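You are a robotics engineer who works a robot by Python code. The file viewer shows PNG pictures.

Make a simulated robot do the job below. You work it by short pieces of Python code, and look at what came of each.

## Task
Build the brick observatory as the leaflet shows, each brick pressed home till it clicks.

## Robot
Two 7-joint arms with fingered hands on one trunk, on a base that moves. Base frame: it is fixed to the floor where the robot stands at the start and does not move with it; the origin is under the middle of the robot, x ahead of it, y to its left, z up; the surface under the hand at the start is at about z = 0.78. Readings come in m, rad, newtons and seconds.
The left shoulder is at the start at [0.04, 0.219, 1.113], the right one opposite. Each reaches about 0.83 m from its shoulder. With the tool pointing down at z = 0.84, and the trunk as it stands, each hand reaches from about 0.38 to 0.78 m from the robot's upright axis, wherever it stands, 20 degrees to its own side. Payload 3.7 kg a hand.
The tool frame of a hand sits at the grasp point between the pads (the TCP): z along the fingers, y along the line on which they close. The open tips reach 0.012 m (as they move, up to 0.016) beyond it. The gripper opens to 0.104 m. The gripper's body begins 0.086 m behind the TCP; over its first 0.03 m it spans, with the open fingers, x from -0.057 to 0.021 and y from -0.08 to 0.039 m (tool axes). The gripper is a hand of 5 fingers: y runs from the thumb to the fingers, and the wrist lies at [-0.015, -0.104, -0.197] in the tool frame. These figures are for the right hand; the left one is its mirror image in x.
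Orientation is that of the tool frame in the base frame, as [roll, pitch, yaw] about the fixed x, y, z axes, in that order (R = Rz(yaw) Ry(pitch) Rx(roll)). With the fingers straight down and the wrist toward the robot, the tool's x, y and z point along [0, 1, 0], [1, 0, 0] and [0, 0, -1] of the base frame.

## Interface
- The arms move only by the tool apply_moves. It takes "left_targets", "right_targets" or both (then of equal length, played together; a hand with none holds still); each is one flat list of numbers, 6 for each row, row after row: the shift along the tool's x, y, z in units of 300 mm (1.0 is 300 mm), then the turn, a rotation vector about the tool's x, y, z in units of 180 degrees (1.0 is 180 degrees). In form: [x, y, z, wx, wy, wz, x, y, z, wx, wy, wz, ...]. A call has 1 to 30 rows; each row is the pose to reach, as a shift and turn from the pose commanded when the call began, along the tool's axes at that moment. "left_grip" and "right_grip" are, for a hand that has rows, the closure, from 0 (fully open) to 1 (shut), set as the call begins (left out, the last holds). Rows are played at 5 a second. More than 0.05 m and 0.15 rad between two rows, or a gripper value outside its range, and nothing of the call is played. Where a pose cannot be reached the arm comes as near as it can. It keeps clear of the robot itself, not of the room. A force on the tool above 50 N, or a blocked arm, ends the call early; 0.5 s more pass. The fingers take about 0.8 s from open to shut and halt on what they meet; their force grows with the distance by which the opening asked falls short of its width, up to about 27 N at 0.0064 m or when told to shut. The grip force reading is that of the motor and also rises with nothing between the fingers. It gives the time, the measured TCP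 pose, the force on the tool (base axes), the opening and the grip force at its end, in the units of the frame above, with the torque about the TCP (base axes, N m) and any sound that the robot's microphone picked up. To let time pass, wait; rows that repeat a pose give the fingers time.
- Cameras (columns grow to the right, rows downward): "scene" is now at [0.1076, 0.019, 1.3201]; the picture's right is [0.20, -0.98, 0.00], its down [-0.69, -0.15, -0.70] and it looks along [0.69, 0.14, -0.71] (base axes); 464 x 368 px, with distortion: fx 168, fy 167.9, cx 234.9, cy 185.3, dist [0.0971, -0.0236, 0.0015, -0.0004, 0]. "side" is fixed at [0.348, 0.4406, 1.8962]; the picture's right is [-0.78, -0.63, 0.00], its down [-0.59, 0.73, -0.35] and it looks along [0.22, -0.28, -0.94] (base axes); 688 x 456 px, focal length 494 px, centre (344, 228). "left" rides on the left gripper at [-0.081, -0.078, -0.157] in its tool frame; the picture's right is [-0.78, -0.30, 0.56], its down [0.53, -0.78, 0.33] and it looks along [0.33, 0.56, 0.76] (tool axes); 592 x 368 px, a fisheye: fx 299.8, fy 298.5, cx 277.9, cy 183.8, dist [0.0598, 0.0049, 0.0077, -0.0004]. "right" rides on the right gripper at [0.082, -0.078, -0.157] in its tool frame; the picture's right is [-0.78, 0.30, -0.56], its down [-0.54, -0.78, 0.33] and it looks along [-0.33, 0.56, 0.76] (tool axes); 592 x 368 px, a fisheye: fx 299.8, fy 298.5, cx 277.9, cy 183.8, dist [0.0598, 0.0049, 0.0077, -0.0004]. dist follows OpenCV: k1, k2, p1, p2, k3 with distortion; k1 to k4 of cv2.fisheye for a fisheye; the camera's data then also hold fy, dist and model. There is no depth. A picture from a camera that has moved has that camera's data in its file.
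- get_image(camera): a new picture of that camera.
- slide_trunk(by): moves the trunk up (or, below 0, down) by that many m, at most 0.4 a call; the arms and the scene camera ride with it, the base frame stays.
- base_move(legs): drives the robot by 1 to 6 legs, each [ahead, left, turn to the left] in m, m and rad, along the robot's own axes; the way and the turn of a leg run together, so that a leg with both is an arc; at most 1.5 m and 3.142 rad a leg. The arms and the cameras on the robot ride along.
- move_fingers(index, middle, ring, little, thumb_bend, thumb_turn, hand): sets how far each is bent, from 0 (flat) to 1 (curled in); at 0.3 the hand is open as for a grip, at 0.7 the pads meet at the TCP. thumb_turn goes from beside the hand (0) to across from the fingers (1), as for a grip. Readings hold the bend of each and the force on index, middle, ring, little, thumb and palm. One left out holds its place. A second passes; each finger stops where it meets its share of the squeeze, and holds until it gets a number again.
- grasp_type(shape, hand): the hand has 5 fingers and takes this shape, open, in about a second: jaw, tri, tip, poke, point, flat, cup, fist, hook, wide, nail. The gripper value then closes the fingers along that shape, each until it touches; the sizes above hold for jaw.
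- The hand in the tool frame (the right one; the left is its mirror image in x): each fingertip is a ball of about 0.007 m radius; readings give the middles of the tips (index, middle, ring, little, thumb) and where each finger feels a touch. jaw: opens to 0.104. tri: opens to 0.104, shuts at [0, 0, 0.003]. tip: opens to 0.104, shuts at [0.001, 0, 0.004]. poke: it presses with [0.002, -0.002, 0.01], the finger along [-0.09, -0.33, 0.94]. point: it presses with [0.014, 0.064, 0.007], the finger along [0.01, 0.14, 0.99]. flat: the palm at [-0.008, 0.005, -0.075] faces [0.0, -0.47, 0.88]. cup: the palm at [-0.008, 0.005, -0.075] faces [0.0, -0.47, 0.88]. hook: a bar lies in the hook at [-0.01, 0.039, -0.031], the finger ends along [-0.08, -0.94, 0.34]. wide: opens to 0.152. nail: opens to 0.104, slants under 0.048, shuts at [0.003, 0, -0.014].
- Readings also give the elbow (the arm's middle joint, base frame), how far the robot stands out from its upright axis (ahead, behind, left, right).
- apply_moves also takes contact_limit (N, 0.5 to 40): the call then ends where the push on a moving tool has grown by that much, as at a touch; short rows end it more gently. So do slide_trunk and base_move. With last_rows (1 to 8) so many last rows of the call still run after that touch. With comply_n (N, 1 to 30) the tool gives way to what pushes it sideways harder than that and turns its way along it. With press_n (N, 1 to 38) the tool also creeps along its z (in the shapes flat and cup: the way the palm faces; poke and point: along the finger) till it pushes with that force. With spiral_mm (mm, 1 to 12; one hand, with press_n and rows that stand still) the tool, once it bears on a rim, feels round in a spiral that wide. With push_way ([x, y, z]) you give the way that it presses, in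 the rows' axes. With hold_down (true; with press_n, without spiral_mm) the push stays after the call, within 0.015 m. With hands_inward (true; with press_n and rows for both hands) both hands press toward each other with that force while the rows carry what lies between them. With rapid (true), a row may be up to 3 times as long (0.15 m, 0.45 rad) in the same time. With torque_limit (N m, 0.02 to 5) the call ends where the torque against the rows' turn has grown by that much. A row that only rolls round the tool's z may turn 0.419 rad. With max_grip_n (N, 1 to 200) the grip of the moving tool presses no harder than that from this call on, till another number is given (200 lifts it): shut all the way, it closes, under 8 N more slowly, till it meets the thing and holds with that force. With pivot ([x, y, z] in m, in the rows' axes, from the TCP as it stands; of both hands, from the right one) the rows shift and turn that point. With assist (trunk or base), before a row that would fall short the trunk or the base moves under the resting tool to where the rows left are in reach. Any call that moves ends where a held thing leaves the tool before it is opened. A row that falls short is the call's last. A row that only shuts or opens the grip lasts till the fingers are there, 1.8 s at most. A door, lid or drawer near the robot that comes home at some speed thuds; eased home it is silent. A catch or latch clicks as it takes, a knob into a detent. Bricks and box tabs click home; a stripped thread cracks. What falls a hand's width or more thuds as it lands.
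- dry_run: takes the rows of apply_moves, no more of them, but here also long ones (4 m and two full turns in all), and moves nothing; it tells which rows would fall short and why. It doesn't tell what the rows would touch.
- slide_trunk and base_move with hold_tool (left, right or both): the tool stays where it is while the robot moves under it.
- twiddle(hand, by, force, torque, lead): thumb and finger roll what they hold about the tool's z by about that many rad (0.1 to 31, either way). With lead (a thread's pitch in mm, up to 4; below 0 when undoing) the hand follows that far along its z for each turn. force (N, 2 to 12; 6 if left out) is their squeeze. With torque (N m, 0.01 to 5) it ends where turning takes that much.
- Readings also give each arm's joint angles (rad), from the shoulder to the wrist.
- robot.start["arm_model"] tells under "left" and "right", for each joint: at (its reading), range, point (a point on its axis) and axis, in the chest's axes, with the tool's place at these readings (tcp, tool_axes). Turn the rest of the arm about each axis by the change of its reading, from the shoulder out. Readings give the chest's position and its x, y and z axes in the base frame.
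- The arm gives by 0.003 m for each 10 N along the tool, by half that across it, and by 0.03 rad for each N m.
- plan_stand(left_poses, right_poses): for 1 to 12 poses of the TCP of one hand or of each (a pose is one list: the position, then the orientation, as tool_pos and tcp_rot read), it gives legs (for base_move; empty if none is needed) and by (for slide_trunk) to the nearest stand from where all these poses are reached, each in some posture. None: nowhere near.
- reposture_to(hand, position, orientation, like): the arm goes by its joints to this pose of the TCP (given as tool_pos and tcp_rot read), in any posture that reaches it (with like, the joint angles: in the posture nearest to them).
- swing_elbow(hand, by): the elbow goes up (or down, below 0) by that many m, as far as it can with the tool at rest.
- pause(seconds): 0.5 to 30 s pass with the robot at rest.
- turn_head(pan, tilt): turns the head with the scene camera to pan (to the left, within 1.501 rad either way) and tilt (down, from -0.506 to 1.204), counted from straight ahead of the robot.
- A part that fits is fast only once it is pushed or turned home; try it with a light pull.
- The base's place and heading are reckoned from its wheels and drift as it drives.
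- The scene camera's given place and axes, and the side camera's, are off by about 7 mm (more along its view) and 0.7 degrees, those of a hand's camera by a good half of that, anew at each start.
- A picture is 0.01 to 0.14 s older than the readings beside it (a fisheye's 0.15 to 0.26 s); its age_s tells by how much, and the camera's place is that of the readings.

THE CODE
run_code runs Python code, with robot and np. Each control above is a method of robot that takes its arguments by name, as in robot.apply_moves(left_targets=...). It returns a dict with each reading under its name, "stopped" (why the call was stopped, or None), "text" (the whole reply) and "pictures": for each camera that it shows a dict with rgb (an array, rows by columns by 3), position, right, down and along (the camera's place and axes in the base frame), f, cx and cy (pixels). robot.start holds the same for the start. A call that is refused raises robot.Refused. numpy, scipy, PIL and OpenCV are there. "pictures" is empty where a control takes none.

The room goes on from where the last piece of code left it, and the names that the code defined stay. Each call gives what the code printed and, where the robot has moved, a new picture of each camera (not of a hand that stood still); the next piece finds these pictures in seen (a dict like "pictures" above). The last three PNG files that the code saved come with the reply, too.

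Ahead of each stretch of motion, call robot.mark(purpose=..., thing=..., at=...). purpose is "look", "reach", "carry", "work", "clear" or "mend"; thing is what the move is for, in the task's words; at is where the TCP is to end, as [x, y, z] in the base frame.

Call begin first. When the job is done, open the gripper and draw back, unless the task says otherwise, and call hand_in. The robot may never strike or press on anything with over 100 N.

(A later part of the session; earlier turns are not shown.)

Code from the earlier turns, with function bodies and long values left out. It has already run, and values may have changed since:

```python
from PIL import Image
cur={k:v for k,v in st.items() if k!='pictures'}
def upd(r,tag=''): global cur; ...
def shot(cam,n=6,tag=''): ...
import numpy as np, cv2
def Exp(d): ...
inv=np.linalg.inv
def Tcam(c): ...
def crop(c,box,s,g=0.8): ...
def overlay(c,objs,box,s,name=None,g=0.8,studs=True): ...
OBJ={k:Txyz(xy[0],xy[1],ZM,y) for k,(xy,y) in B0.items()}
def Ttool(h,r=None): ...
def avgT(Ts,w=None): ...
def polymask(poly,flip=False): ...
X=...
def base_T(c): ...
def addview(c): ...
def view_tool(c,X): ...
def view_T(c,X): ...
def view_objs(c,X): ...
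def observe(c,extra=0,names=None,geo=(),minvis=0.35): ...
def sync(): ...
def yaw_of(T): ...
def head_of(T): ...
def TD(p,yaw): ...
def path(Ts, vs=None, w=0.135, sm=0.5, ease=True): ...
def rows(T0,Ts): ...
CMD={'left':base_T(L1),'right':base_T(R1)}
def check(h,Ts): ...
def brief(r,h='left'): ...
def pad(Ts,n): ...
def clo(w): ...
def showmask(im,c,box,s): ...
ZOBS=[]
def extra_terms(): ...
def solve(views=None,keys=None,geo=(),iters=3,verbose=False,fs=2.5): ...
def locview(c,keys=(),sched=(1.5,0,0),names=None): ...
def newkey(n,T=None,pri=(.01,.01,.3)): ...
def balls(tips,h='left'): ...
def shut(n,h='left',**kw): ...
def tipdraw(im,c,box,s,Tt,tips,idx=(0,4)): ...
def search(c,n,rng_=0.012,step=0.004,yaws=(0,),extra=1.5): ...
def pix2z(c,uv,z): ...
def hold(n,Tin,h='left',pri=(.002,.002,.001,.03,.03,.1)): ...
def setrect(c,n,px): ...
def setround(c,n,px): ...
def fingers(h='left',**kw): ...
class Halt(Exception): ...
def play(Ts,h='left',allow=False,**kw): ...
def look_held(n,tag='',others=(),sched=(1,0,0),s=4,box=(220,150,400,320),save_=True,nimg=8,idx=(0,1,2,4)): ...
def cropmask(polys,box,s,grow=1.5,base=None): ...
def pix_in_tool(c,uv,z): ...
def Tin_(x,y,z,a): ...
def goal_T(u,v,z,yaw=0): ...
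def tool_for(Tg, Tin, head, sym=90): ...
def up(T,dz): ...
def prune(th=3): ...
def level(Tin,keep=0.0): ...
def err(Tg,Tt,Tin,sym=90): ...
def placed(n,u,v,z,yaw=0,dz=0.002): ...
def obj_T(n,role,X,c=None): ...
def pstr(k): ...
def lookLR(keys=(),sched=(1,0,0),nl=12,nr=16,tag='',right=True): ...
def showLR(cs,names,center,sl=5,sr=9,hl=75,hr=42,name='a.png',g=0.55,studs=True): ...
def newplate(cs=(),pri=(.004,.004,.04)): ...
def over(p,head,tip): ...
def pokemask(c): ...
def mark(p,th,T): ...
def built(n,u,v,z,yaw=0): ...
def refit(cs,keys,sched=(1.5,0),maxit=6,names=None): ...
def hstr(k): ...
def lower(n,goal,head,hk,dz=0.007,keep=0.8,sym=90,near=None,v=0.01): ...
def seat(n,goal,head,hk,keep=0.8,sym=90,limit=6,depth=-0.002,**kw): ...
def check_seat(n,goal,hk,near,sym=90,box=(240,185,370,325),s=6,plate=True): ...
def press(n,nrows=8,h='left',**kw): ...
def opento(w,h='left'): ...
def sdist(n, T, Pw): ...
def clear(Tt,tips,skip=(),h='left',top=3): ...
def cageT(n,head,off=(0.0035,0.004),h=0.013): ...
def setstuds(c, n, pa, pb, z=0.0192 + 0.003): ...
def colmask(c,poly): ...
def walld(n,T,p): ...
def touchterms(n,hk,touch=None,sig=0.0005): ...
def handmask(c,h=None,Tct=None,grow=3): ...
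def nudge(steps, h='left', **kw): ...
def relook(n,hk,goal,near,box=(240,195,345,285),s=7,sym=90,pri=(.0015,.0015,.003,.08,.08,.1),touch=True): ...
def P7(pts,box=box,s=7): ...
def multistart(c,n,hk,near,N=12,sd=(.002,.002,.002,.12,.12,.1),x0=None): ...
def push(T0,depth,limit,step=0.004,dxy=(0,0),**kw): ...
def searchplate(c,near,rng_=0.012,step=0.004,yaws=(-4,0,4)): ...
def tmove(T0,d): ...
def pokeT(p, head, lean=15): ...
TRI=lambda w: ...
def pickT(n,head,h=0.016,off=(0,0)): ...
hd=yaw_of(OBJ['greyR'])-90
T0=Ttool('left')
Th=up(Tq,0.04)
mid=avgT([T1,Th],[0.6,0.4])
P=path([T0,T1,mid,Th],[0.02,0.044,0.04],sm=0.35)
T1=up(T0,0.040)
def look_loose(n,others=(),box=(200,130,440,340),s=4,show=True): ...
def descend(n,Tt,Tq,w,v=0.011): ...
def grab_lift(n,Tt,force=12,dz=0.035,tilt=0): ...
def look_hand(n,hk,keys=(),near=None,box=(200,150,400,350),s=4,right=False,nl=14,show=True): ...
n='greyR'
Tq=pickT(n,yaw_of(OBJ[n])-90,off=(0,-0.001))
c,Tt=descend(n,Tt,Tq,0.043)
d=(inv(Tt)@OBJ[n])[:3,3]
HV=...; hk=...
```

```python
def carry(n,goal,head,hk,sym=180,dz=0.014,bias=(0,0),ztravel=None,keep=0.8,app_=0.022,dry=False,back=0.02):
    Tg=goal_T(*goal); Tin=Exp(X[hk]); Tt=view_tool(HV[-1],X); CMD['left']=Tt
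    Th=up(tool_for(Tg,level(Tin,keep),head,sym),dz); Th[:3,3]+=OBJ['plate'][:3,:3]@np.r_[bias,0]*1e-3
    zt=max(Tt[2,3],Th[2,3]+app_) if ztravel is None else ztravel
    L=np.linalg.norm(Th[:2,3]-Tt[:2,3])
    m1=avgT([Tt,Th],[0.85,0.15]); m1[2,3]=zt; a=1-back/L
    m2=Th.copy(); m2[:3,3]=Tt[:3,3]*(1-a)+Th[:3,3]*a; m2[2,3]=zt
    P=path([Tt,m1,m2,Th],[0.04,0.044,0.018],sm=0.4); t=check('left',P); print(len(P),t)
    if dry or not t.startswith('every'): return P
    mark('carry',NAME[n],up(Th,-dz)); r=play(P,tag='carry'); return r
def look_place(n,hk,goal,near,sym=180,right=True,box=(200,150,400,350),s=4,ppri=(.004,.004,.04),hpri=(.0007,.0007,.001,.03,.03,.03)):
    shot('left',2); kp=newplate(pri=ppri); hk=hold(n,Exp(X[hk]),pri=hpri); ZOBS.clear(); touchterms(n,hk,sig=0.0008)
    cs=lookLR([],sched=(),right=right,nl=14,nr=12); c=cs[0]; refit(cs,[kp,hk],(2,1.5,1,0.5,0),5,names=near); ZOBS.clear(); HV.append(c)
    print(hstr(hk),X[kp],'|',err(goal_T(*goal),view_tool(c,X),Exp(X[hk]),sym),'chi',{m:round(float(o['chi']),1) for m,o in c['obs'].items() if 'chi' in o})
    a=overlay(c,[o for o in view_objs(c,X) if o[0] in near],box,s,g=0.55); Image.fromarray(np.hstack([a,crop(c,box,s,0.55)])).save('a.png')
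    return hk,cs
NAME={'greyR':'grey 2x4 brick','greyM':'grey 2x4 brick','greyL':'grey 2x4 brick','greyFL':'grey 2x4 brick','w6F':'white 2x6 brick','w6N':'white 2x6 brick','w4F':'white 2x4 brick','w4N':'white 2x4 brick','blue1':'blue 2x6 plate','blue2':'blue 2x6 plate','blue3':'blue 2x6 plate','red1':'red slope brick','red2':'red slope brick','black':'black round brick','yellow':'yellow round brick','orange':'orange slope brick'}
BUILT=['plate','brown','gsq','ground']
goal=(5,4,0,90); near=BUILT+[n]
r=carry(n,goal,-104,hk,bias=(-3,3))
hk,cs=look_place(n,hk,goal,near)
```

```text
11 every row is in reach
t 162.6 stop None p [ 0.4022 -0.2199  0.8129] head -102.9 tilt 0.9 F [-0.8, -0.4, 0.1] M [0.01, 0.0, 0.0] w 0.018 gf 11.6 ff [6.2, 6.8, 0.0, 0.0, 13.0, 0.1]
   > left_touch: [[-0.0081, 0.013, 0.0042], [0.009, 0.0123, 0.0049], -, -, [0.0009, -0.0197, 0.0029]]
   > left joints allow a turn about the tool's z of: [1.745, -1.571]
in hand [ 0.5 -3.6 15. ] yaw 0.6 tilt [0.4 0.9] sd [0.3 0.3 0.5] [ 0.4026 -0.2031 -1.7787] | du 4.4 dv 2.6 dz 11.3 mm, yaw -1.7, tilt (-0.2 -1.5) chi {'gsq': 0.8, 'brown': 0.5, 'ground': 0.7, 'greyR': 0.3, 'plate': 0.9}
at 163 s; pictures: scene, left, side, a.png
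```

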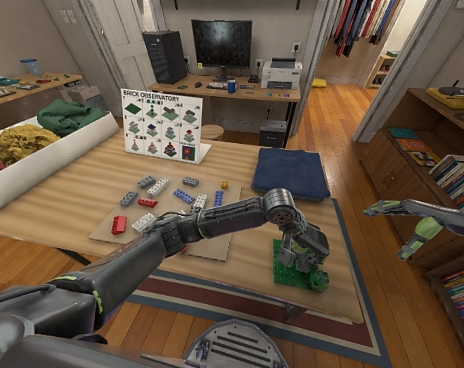

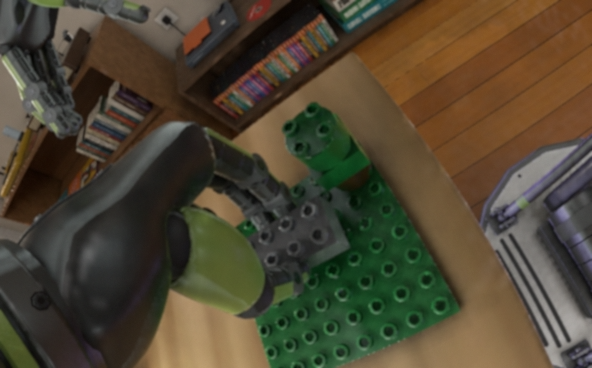

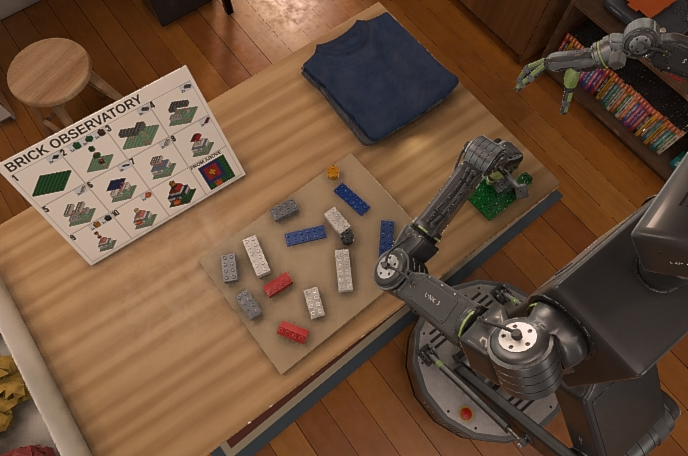

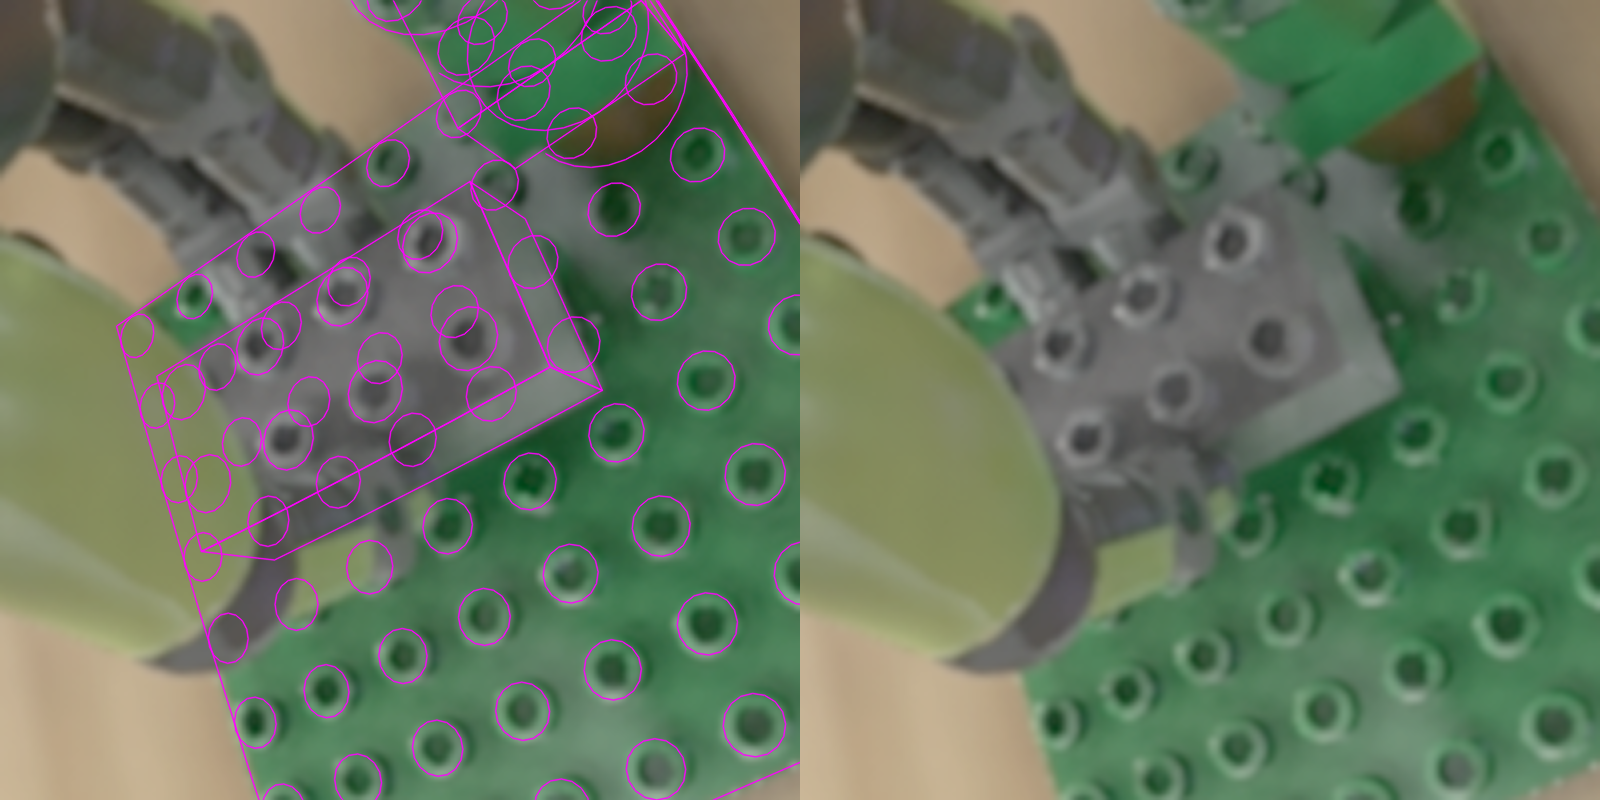

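```python
def lower2(n,goal,head,hk,near,sym=180,dz=0.007,keep=0.8,v=0.006):
    Tg=goal_T(*goal); Tin=Exp(X[hk]); Tt=view_tool(HV[-1],X); CMD['left']=Tt
    tgt=up(tool_for(Tg,level(Tin,keep),head,sym),dz)
    mid=up(tgt,0.4*(Tt[2,3]-tgt[2,3]))
    r=play([avgT([Tt,mid],[0.4,0.6]),mid,tgt],tag='lower')
    return look_place(n,hk,goal,near,sym,right=False,ppri=(.0005,.0005,.005),hpri=(.0003,.0003,.0005,.015,.015,.015))
hk,cs=lower2(n,goal,-102,hk,near)
```

```text
t 163.6 stop None p [ 0.3987 -0.2209  0.8118] head -101.3 tilt 0.8 F [-0.2, -0.3, 1.5] M [-0.02, 0.03, 0.02] w 0.018 gf 12.6 ff [6.3, 6.8, 0.0, 0.0, 13.0, 0.0]
   > left_touch: [[-0.0083, 0.0121, 0.0041], [0.0093, 0.013, 0.0049], -, -, [0.001, -0.0191, 0.0023]]
   > left joints allow a turn about the tool's z of: [1.92, -1.571]
in hand [ 0.6 -3.7 15.1] yaw 1.0 tilt [0.2 1.3] sd [0.2 0.2 0.3] [ 0.4034 -0.2016 -1.7749] | du -0.3 dv -1.0 dz 8.4 mm, yaw -0.6, tilt (0.0 -0.4) chi {'gsq': 0.7, 'brown': 0.4, 'ground': 0.8, 'greyR': 0.4, 'plate': 1.0}
at 164 s; pictures: scene, left, side, a.png
```

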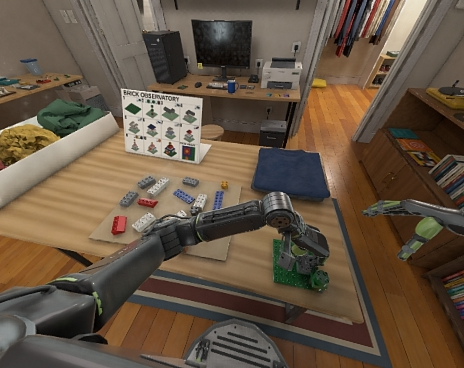

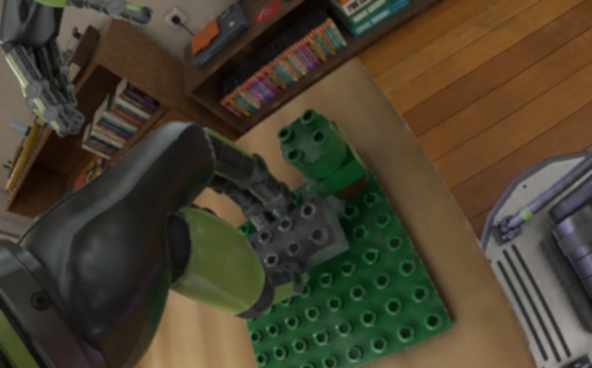

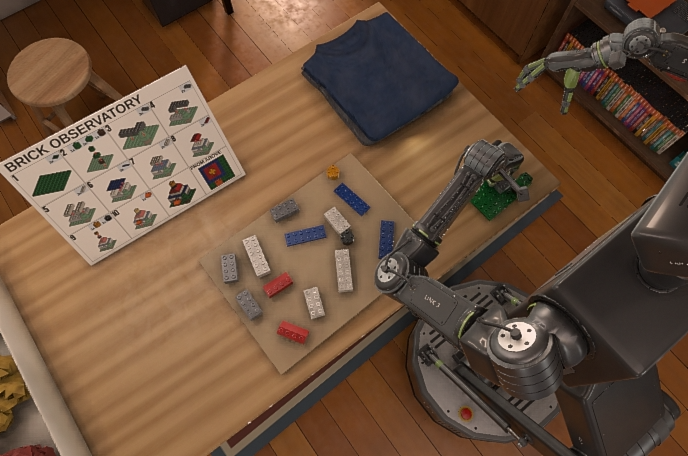

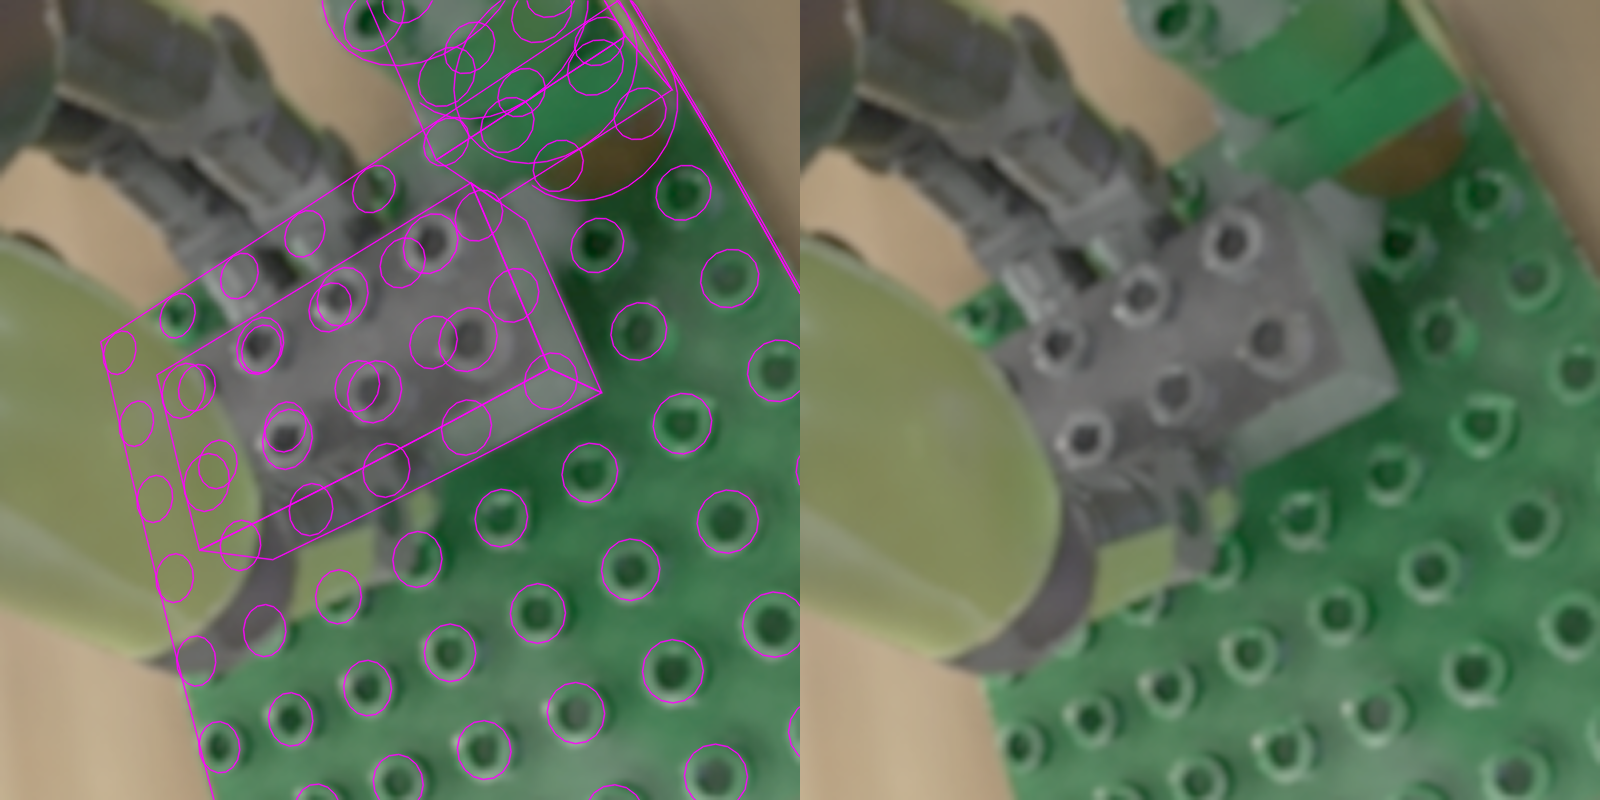

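```python
mark('work',NAME[n],tool_for(goal_T(*goal),Exp(X[hk]),-102,180))
r=seat(n,goal,-102,hk,sym=180,limit=7,depth=-0.002)
hk,cs=look_place(n,hk,goal,near,right=False,ppri=(.001,.001,.01),hpri=(.001,.001,.002,.04,.04,.03))
```

```text
t 165.4 stop stopped in row 5 (left hand): the force on the tool changed by as much as was asked; the commanded pose now lies on the row's line, as far along as the tool got p [ 0.4013 -0.2193  0.806 ] head -101.1 tilt 0.8 F [0.7, 0.0, 1.4] M [-0.01, 0.02, 0.02] w 0.0186 gf 12.4 ff [6.8, 6.5, 0.0, 0.1, 13.0, 0.0]
   > left_touch: [[-0.0083, 0.0113, 0.0033], [0.0088, 0.0135, 0.0058], -, -, [0.0004, -0.0198, 0.0031]]
   > left joints allow a turn about the tool's z of: [1.92, -1.396]
   > stopped in row 5 (left hand): the force on the tool changed by as much as was asked; the commanded pose now lies on the row's line, as far along as the tool got
[[-0.0083, 0.0113, 0.0033], [0.0088, 0.0135, 0.0058], None, None, [0.0004, -0.0198, 0.0031]]
in hand [ 0.9 -3.8 15. ] yaw 1.2 tilt [0.2 1.4] sd [0.3 0.3 0.6] [ 0.4038 -0.2008 -1.7784] | du 2.1 dv 0.1 dz 3.0 mm, yaw -0.3, tilt (0.1 -0.6) chi {'gsq': 1.0, 'brown': 0.4, 'ground': 0.9, 'greyR': 0.1, 'plate': 1.0}
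at 165 s; pictures: scene, left, side, a.png
```

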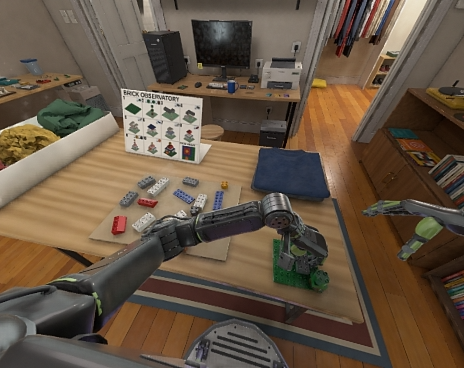

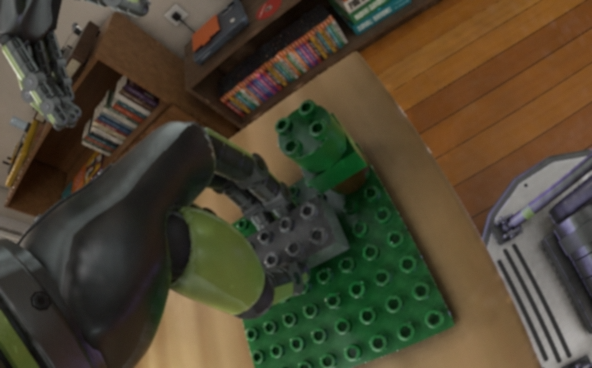

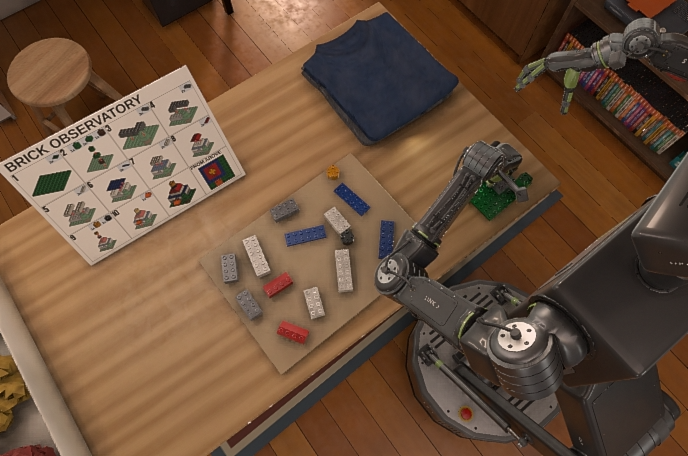

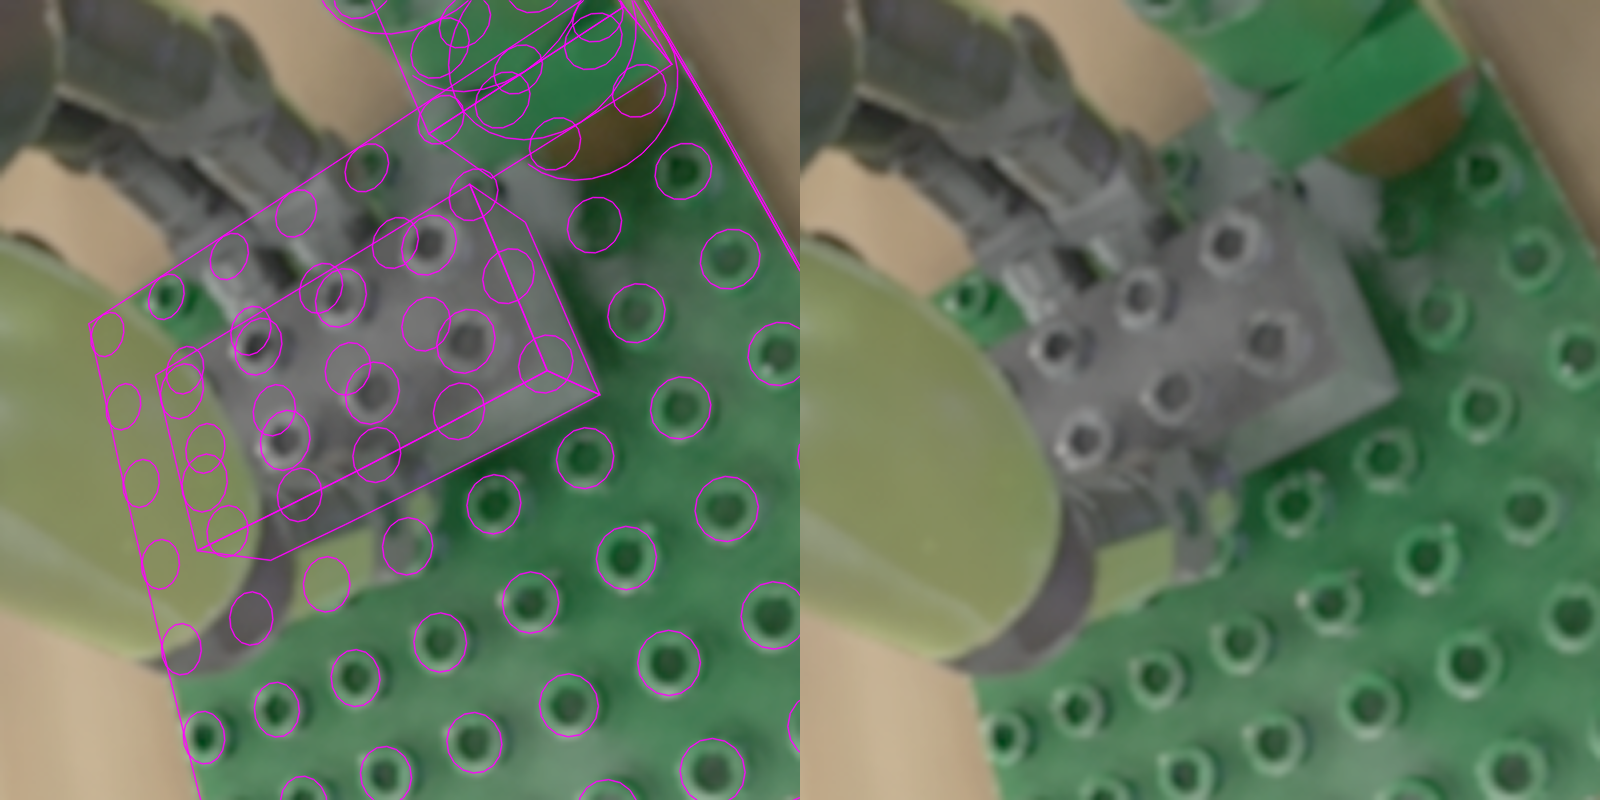

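```python
way=lambda: [float(x) for x in Ttool('left')[:3,:3].T@[0,0,-1]]
r=nudge([(0,-0.8,0),(0,-1.6,0),(0,-2.2,0),(0,-2.2,0)],press_n=4,push_way=way())
hk,cs=look_place(n,hk,goal,near,right=True,ppri=(.002,.002,.02),hpri=(.001,.001,.002,.04,.04,.03))
showLR(cs,[n,'plate'],goal_T(*goal)[:3,3],sl=6,sr=8,hl=65,hr=48,name='b.png',studs=False)
```

```text
t 166.3 stop None p [ 0.3994 -0.2191  0.8048] head -100.8 tilt 0.9 F [1.1, -0.3, 3.5] M [-0.02, 0.03, 0.01] w 0.0186 gf 11.7 ff [6.7, 7.0, 0.0, 0.0, 13.4, 0.0]
   > left_touch: [[-0.0082, 0.0115, 0.0034], [0.0092, 0.0131, 0.0059], -, -, [0.0004, -0.0181, 0.0022]]
   > left joints allow a turn about the tool's z of: [1.92, -1.396]
[[-0.0082, 0.0115, 0.0034], [0.0092, 0.0131, 0.0059], None, None, [0.0004, -0.0181, 0.0022]]
in hand [ 1.3 -3.7 15.2] yaw 1.2 tilt [0.3 1.8] sd [0.3 0.3 0.6] [ 0.4033 -0.2011 -1.781 ] | du 0.8 dv -0.4 dz 1.9 mm, yaw -0.0, tilt (0.1 -0.9) chi {'gsq': 1.2, 'brown': 0.5, 'ground': 1.0, 'greyR': 0.1, 'plate': 0.9}
at 166 s; pictures: scene, side, a.png, b.png
```

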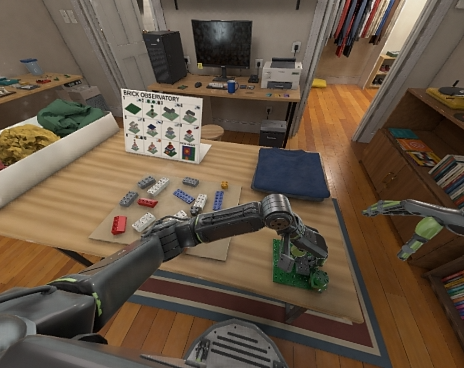

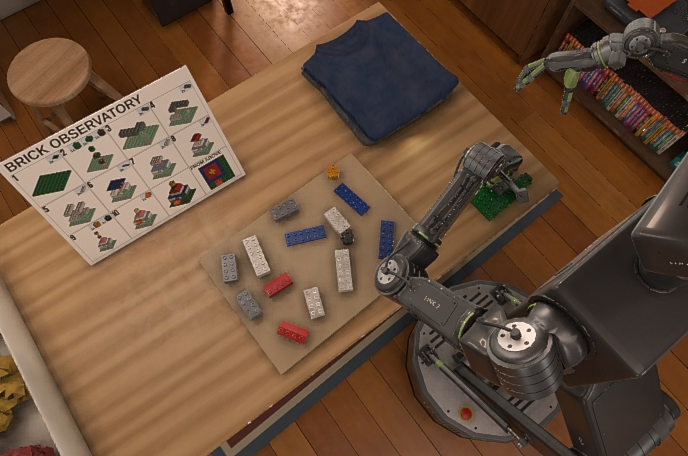

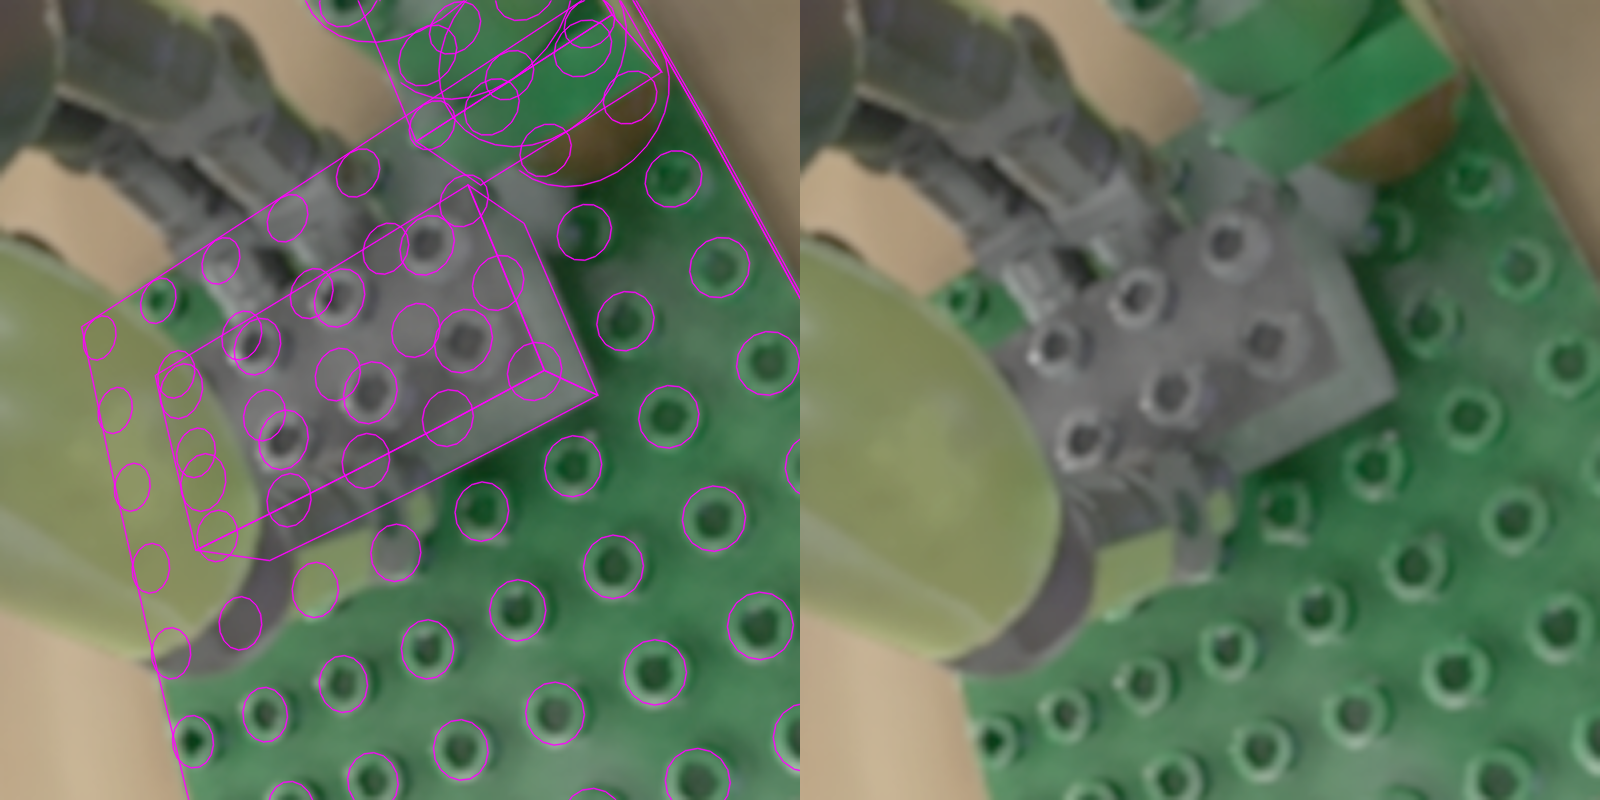

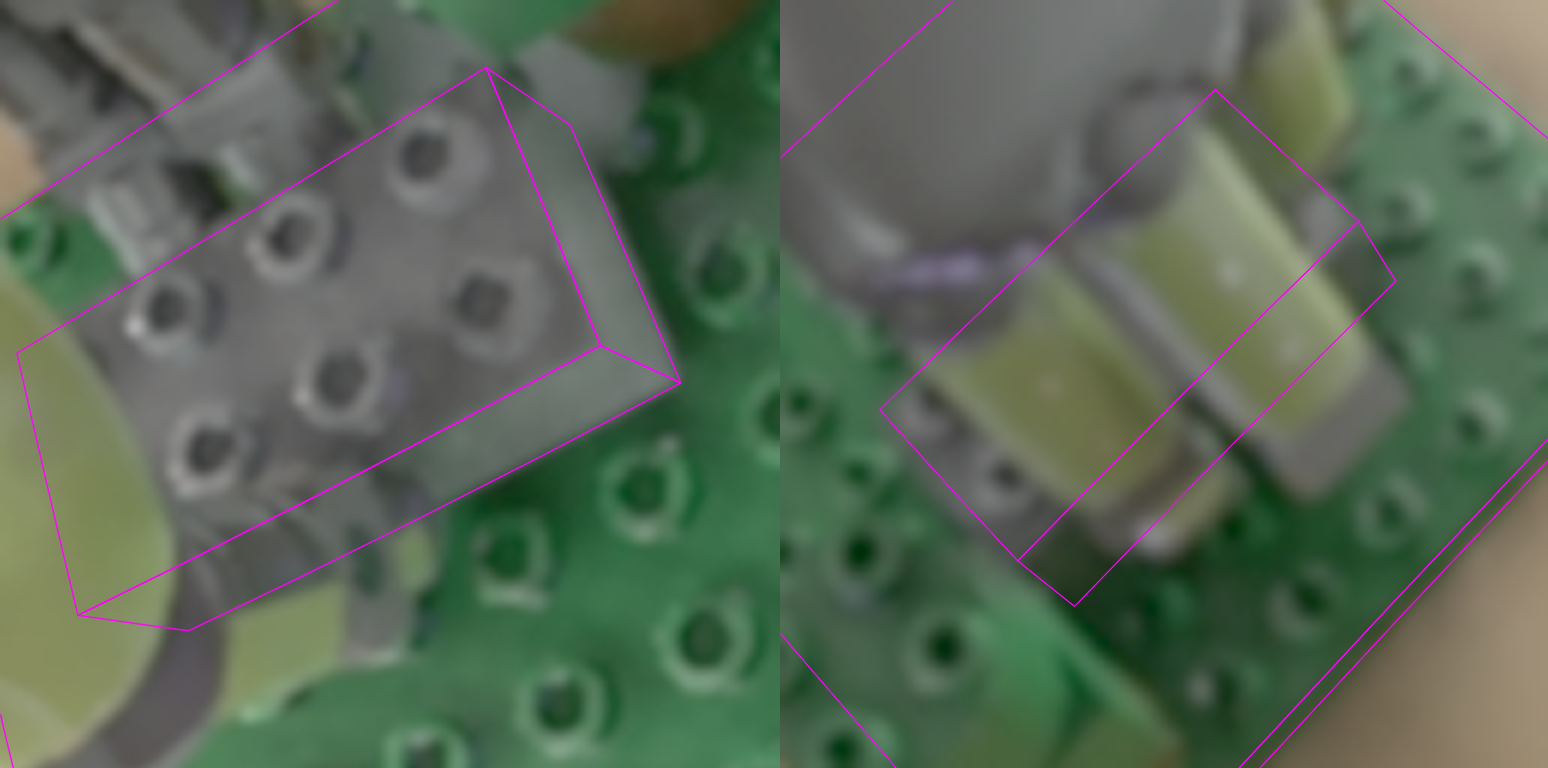

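```python
T0=Ttool('left'); CMD['left']=up(T0,-0.0015)
r=play([up(T0,-0.0005),T0,up(T0,0.003),up(T0,0.0048)],grip=clo(0.039),tag='regrip',allow=True)
r=shut(200)
r=press(28,6); print(r.get('left_touch'))
```

```text
t 167.6 stop None p [ 0.3985 -0.2201  0.8085] head -100.9 tilt 0.8 F [-0.9, 0.0, 0.5] M [0.01, 0.01, 0.04] w 0.039 gf 0.0 ff [0.0, 0.0, 0.0, 0.0, 0.0, 0.0]
   > left joints allow a turn about the tool's z of: [1.92, -1.396]
t 168.9 stop None p [ 0.3986 -0.2201  0.8082] head -100.9 tilt 0.8 F [-1.0, -0.3, -0.7] M [0.02, -0.01, -0.01] w 0.0241 gf 27.1 ff [12.5, 11.8, 0.1, 0.1, 24.7, 0.0]
   > left_mean force: [-0.18, -0.08, 0.26]
   > left_touch: [[-0.0077, 0.0153, 0.0043], [0.0098, 0.0152, 0.0037], -, -, [-0.0001, -0.0165, 0.0025]]
   > right_mean force: [-0.02, 0.01, 0.12]
   > left joints allow a turn about the tool's z of: [1.92, -1.396]
[[-0.0082, 0.0193, 0.0038], [0.0098, 0.0187, 0.0041], [-0.0005, -0.0209, 0.0028]] [0.61, 0.61, 0.98, 0.99, 0.59, 1.0]
t 170.3 stop None p [ 0.3975 -0.2209  0.8021] head -100.9 tilt 1.6 F [-0.9, 5.1, 26.0] M [0.17, 0.0, -0.01] w 0.0242 gf 27.3 ff [13.0, 13.2, 0.0, 0.0, 33.3, 0.0]
   > left_mean force: [0.87, 4.01, 17.18]
   > left_touch: [[-0.008, 0.0147, 0.002], [0.0102, 0.0145, 0.0022], -, -, [0.0, -0.0183, 0.0026]]
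   > right_mean force: [0.03, -0.04, -0.17]
   > left joints allow a turn about the tool's z of: [1.745, -1.396]
   > heard: click
[[-0.008, 0.0147, 0.002], [0.0102, 0.0145, 0.0022], None, None, [0.0, -0.0183, 0.0026]]
at 170 s; pictures: scene, left, side
```

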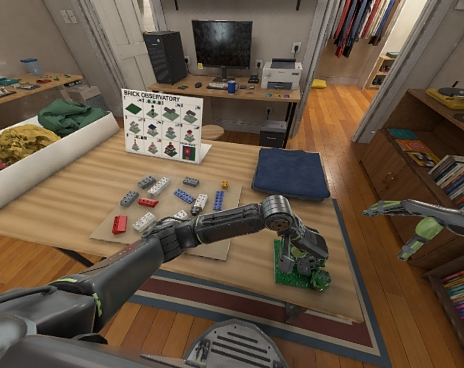

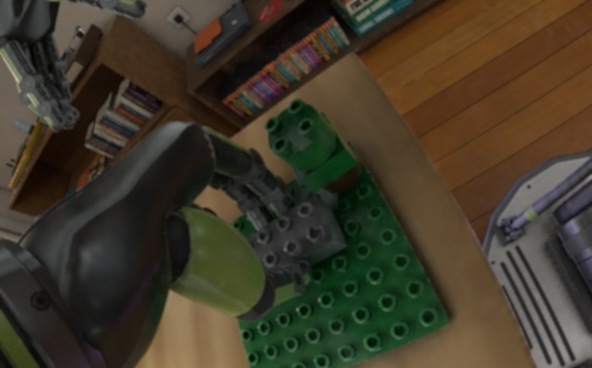

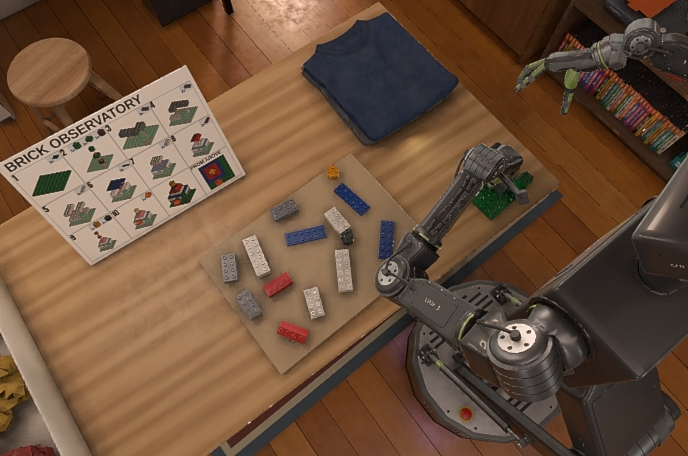

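```python
def unload(k=0.00052):
    T0=Ttool('left'); F=cur['left_wrist_force'][2]; d=k*F; CMD['left']=up(T0,-d)
    r=play([up(T0,-0.55*d),up(T0,-0.15*d),T0],tag='unload',allow=True); return r
def leave(n,goal,w,Th,rise=0.03,zt=None,nxt=None,Tq=None,v=0.044):
    built(n,*goal); 
    if n not in BUILT: BUILT.append(n)
    sync(); T0=Ttool('left'); CMD['left']=up(T0,-0.0005*max(cur['left_wrist_force'][2],0))
    T1=up(T0,rise); zt=max(T1[2,3],Th[2,3]) if zt is None else zt
    mid=avgT([T1,Th],[0.7,0.3]); mid[2,3]=zt
    P=path([T0,T1,mid,Th],[0.016,v,v],sm=0.35); t=check('left',P); print(len(P),t)
    if not t.startswith('every'): raise Halt(t)
    mark('clear',NAME[n],T1)
    k=next(i for i,T in enumerate(P) if T[2,3]>T0[2,3]+0.9*rise)
    if nxt: mark('reach',NAME[nxt],Tq)
    return play([T0,T0]+P,grip=clo(w),tag='leave',allow=True)
r=unload()
n2='greyM'; hd=yaw_of(OBJ[n2])-90; Tq=pickT(n2,hd,h=0.018); print(hd,clear(Tq,TRI(0.044),top=3))
r=leave(n,goal,0.044,up(Tq,0.036),rise=0.035,zt=0.85,nxt=n2,Tq=Tq)
n=n2; c,Tt=look_loose(n,['blue1'])
```

```text
t 171.1 stop None p [ 0.3982 -0.2203  0.8037] head -101.0 tilt 0.9 F [-0.7, -0.1, 3.7] M [-0.03, -0.01, -0.03] w 0.0234 gf 26.4 ff [12.9, 12.8, 0.0, 0.0, 25.4, 0.1]
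   > left_touch: [[-0.0075, 0.0146, 0.0048], [0.0097, 0.0145, 0.0029], -, -, [0.0001, -0.0167, 0.0033]]
   > left joints allow a turn about the tool's z of: [1.92, -1.396]
-22.54461649240747 [(5.2, 'greyM', [0, -29, 2]), (22.8, 'blue1', [0, -29, 2]), (73.2, 'w4F', [0, -32, -12])]
17 every row is in reach
t 175.3 stop None p [0.7542 0.1686 0.8429] head -22.4 tilt 0.3 F [0.4, -0.4, 0.7] M [0.01, -0.02, -0.03] w 0.0449 gf 0.1 ff [0.0, 0.0, 0.1, 0.1, 0.1, 0.0]
   > left joints allow a turn about the tool's z of: [1.396, -2.269]
greyM in tool [-0.0006  0.0018  0.0539] pos [0.7554 0.1666] yaw 67.2 chi {'greyFL': 0.7, 'w6F': 1.0, 'greyM': 0.3, 'blue1': 0.6, 'blue2': 0.9, 'w4F': 1.7, 'black': 1.0, 'yellow': 0.9}
at 175 s; pictures: scene, left, side, a.png
```

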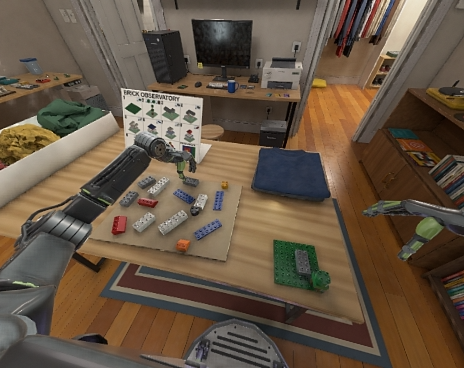

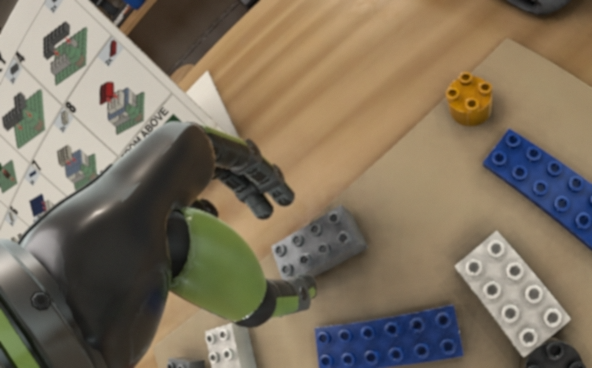

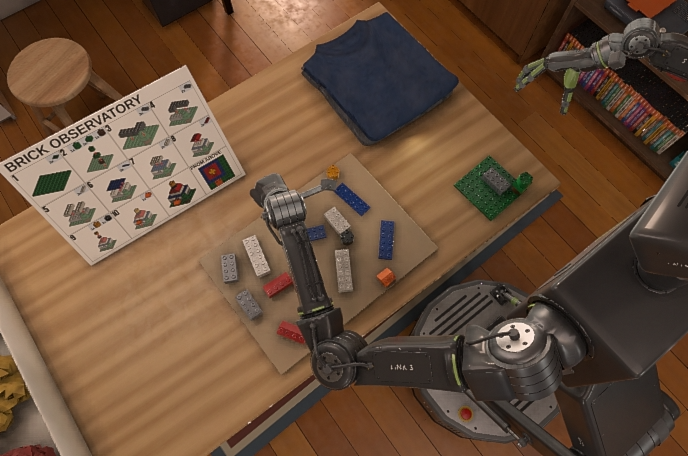

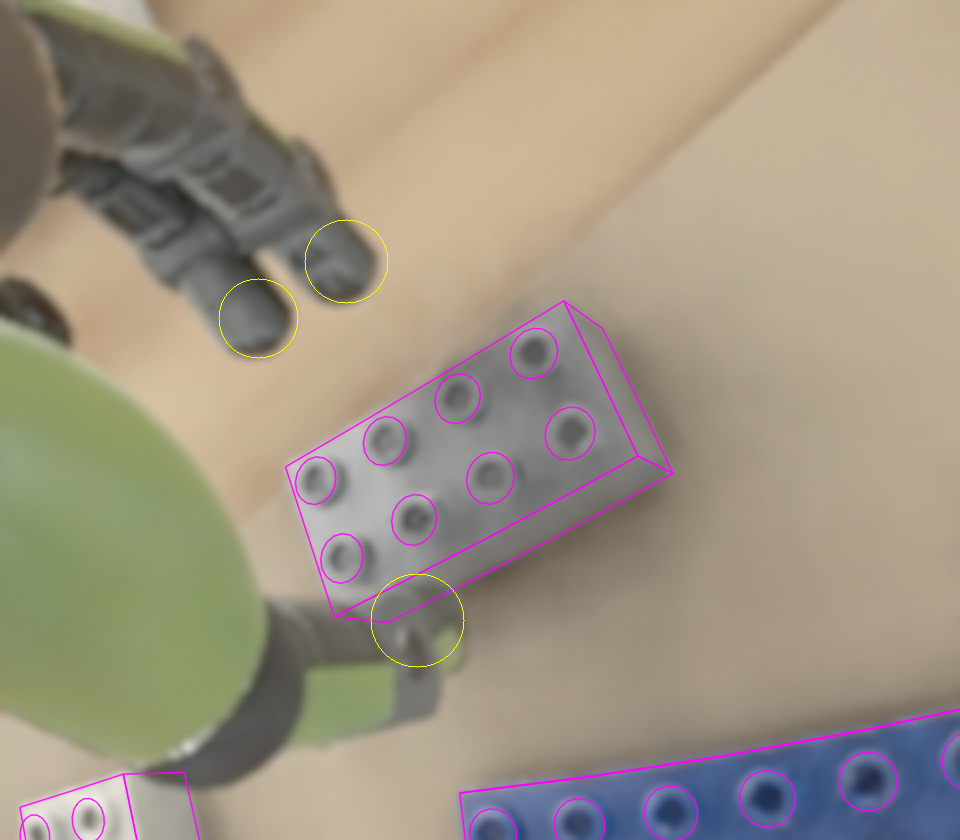

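```python
cl=shot('left',24)
Image.fromarray(crop(cl,(0,0,190,250),6,1.0)).rotate(-48,Image.BICUBIC,expand=True).save('b.png')
```

```text
at 175 s; pictures: b.png
```

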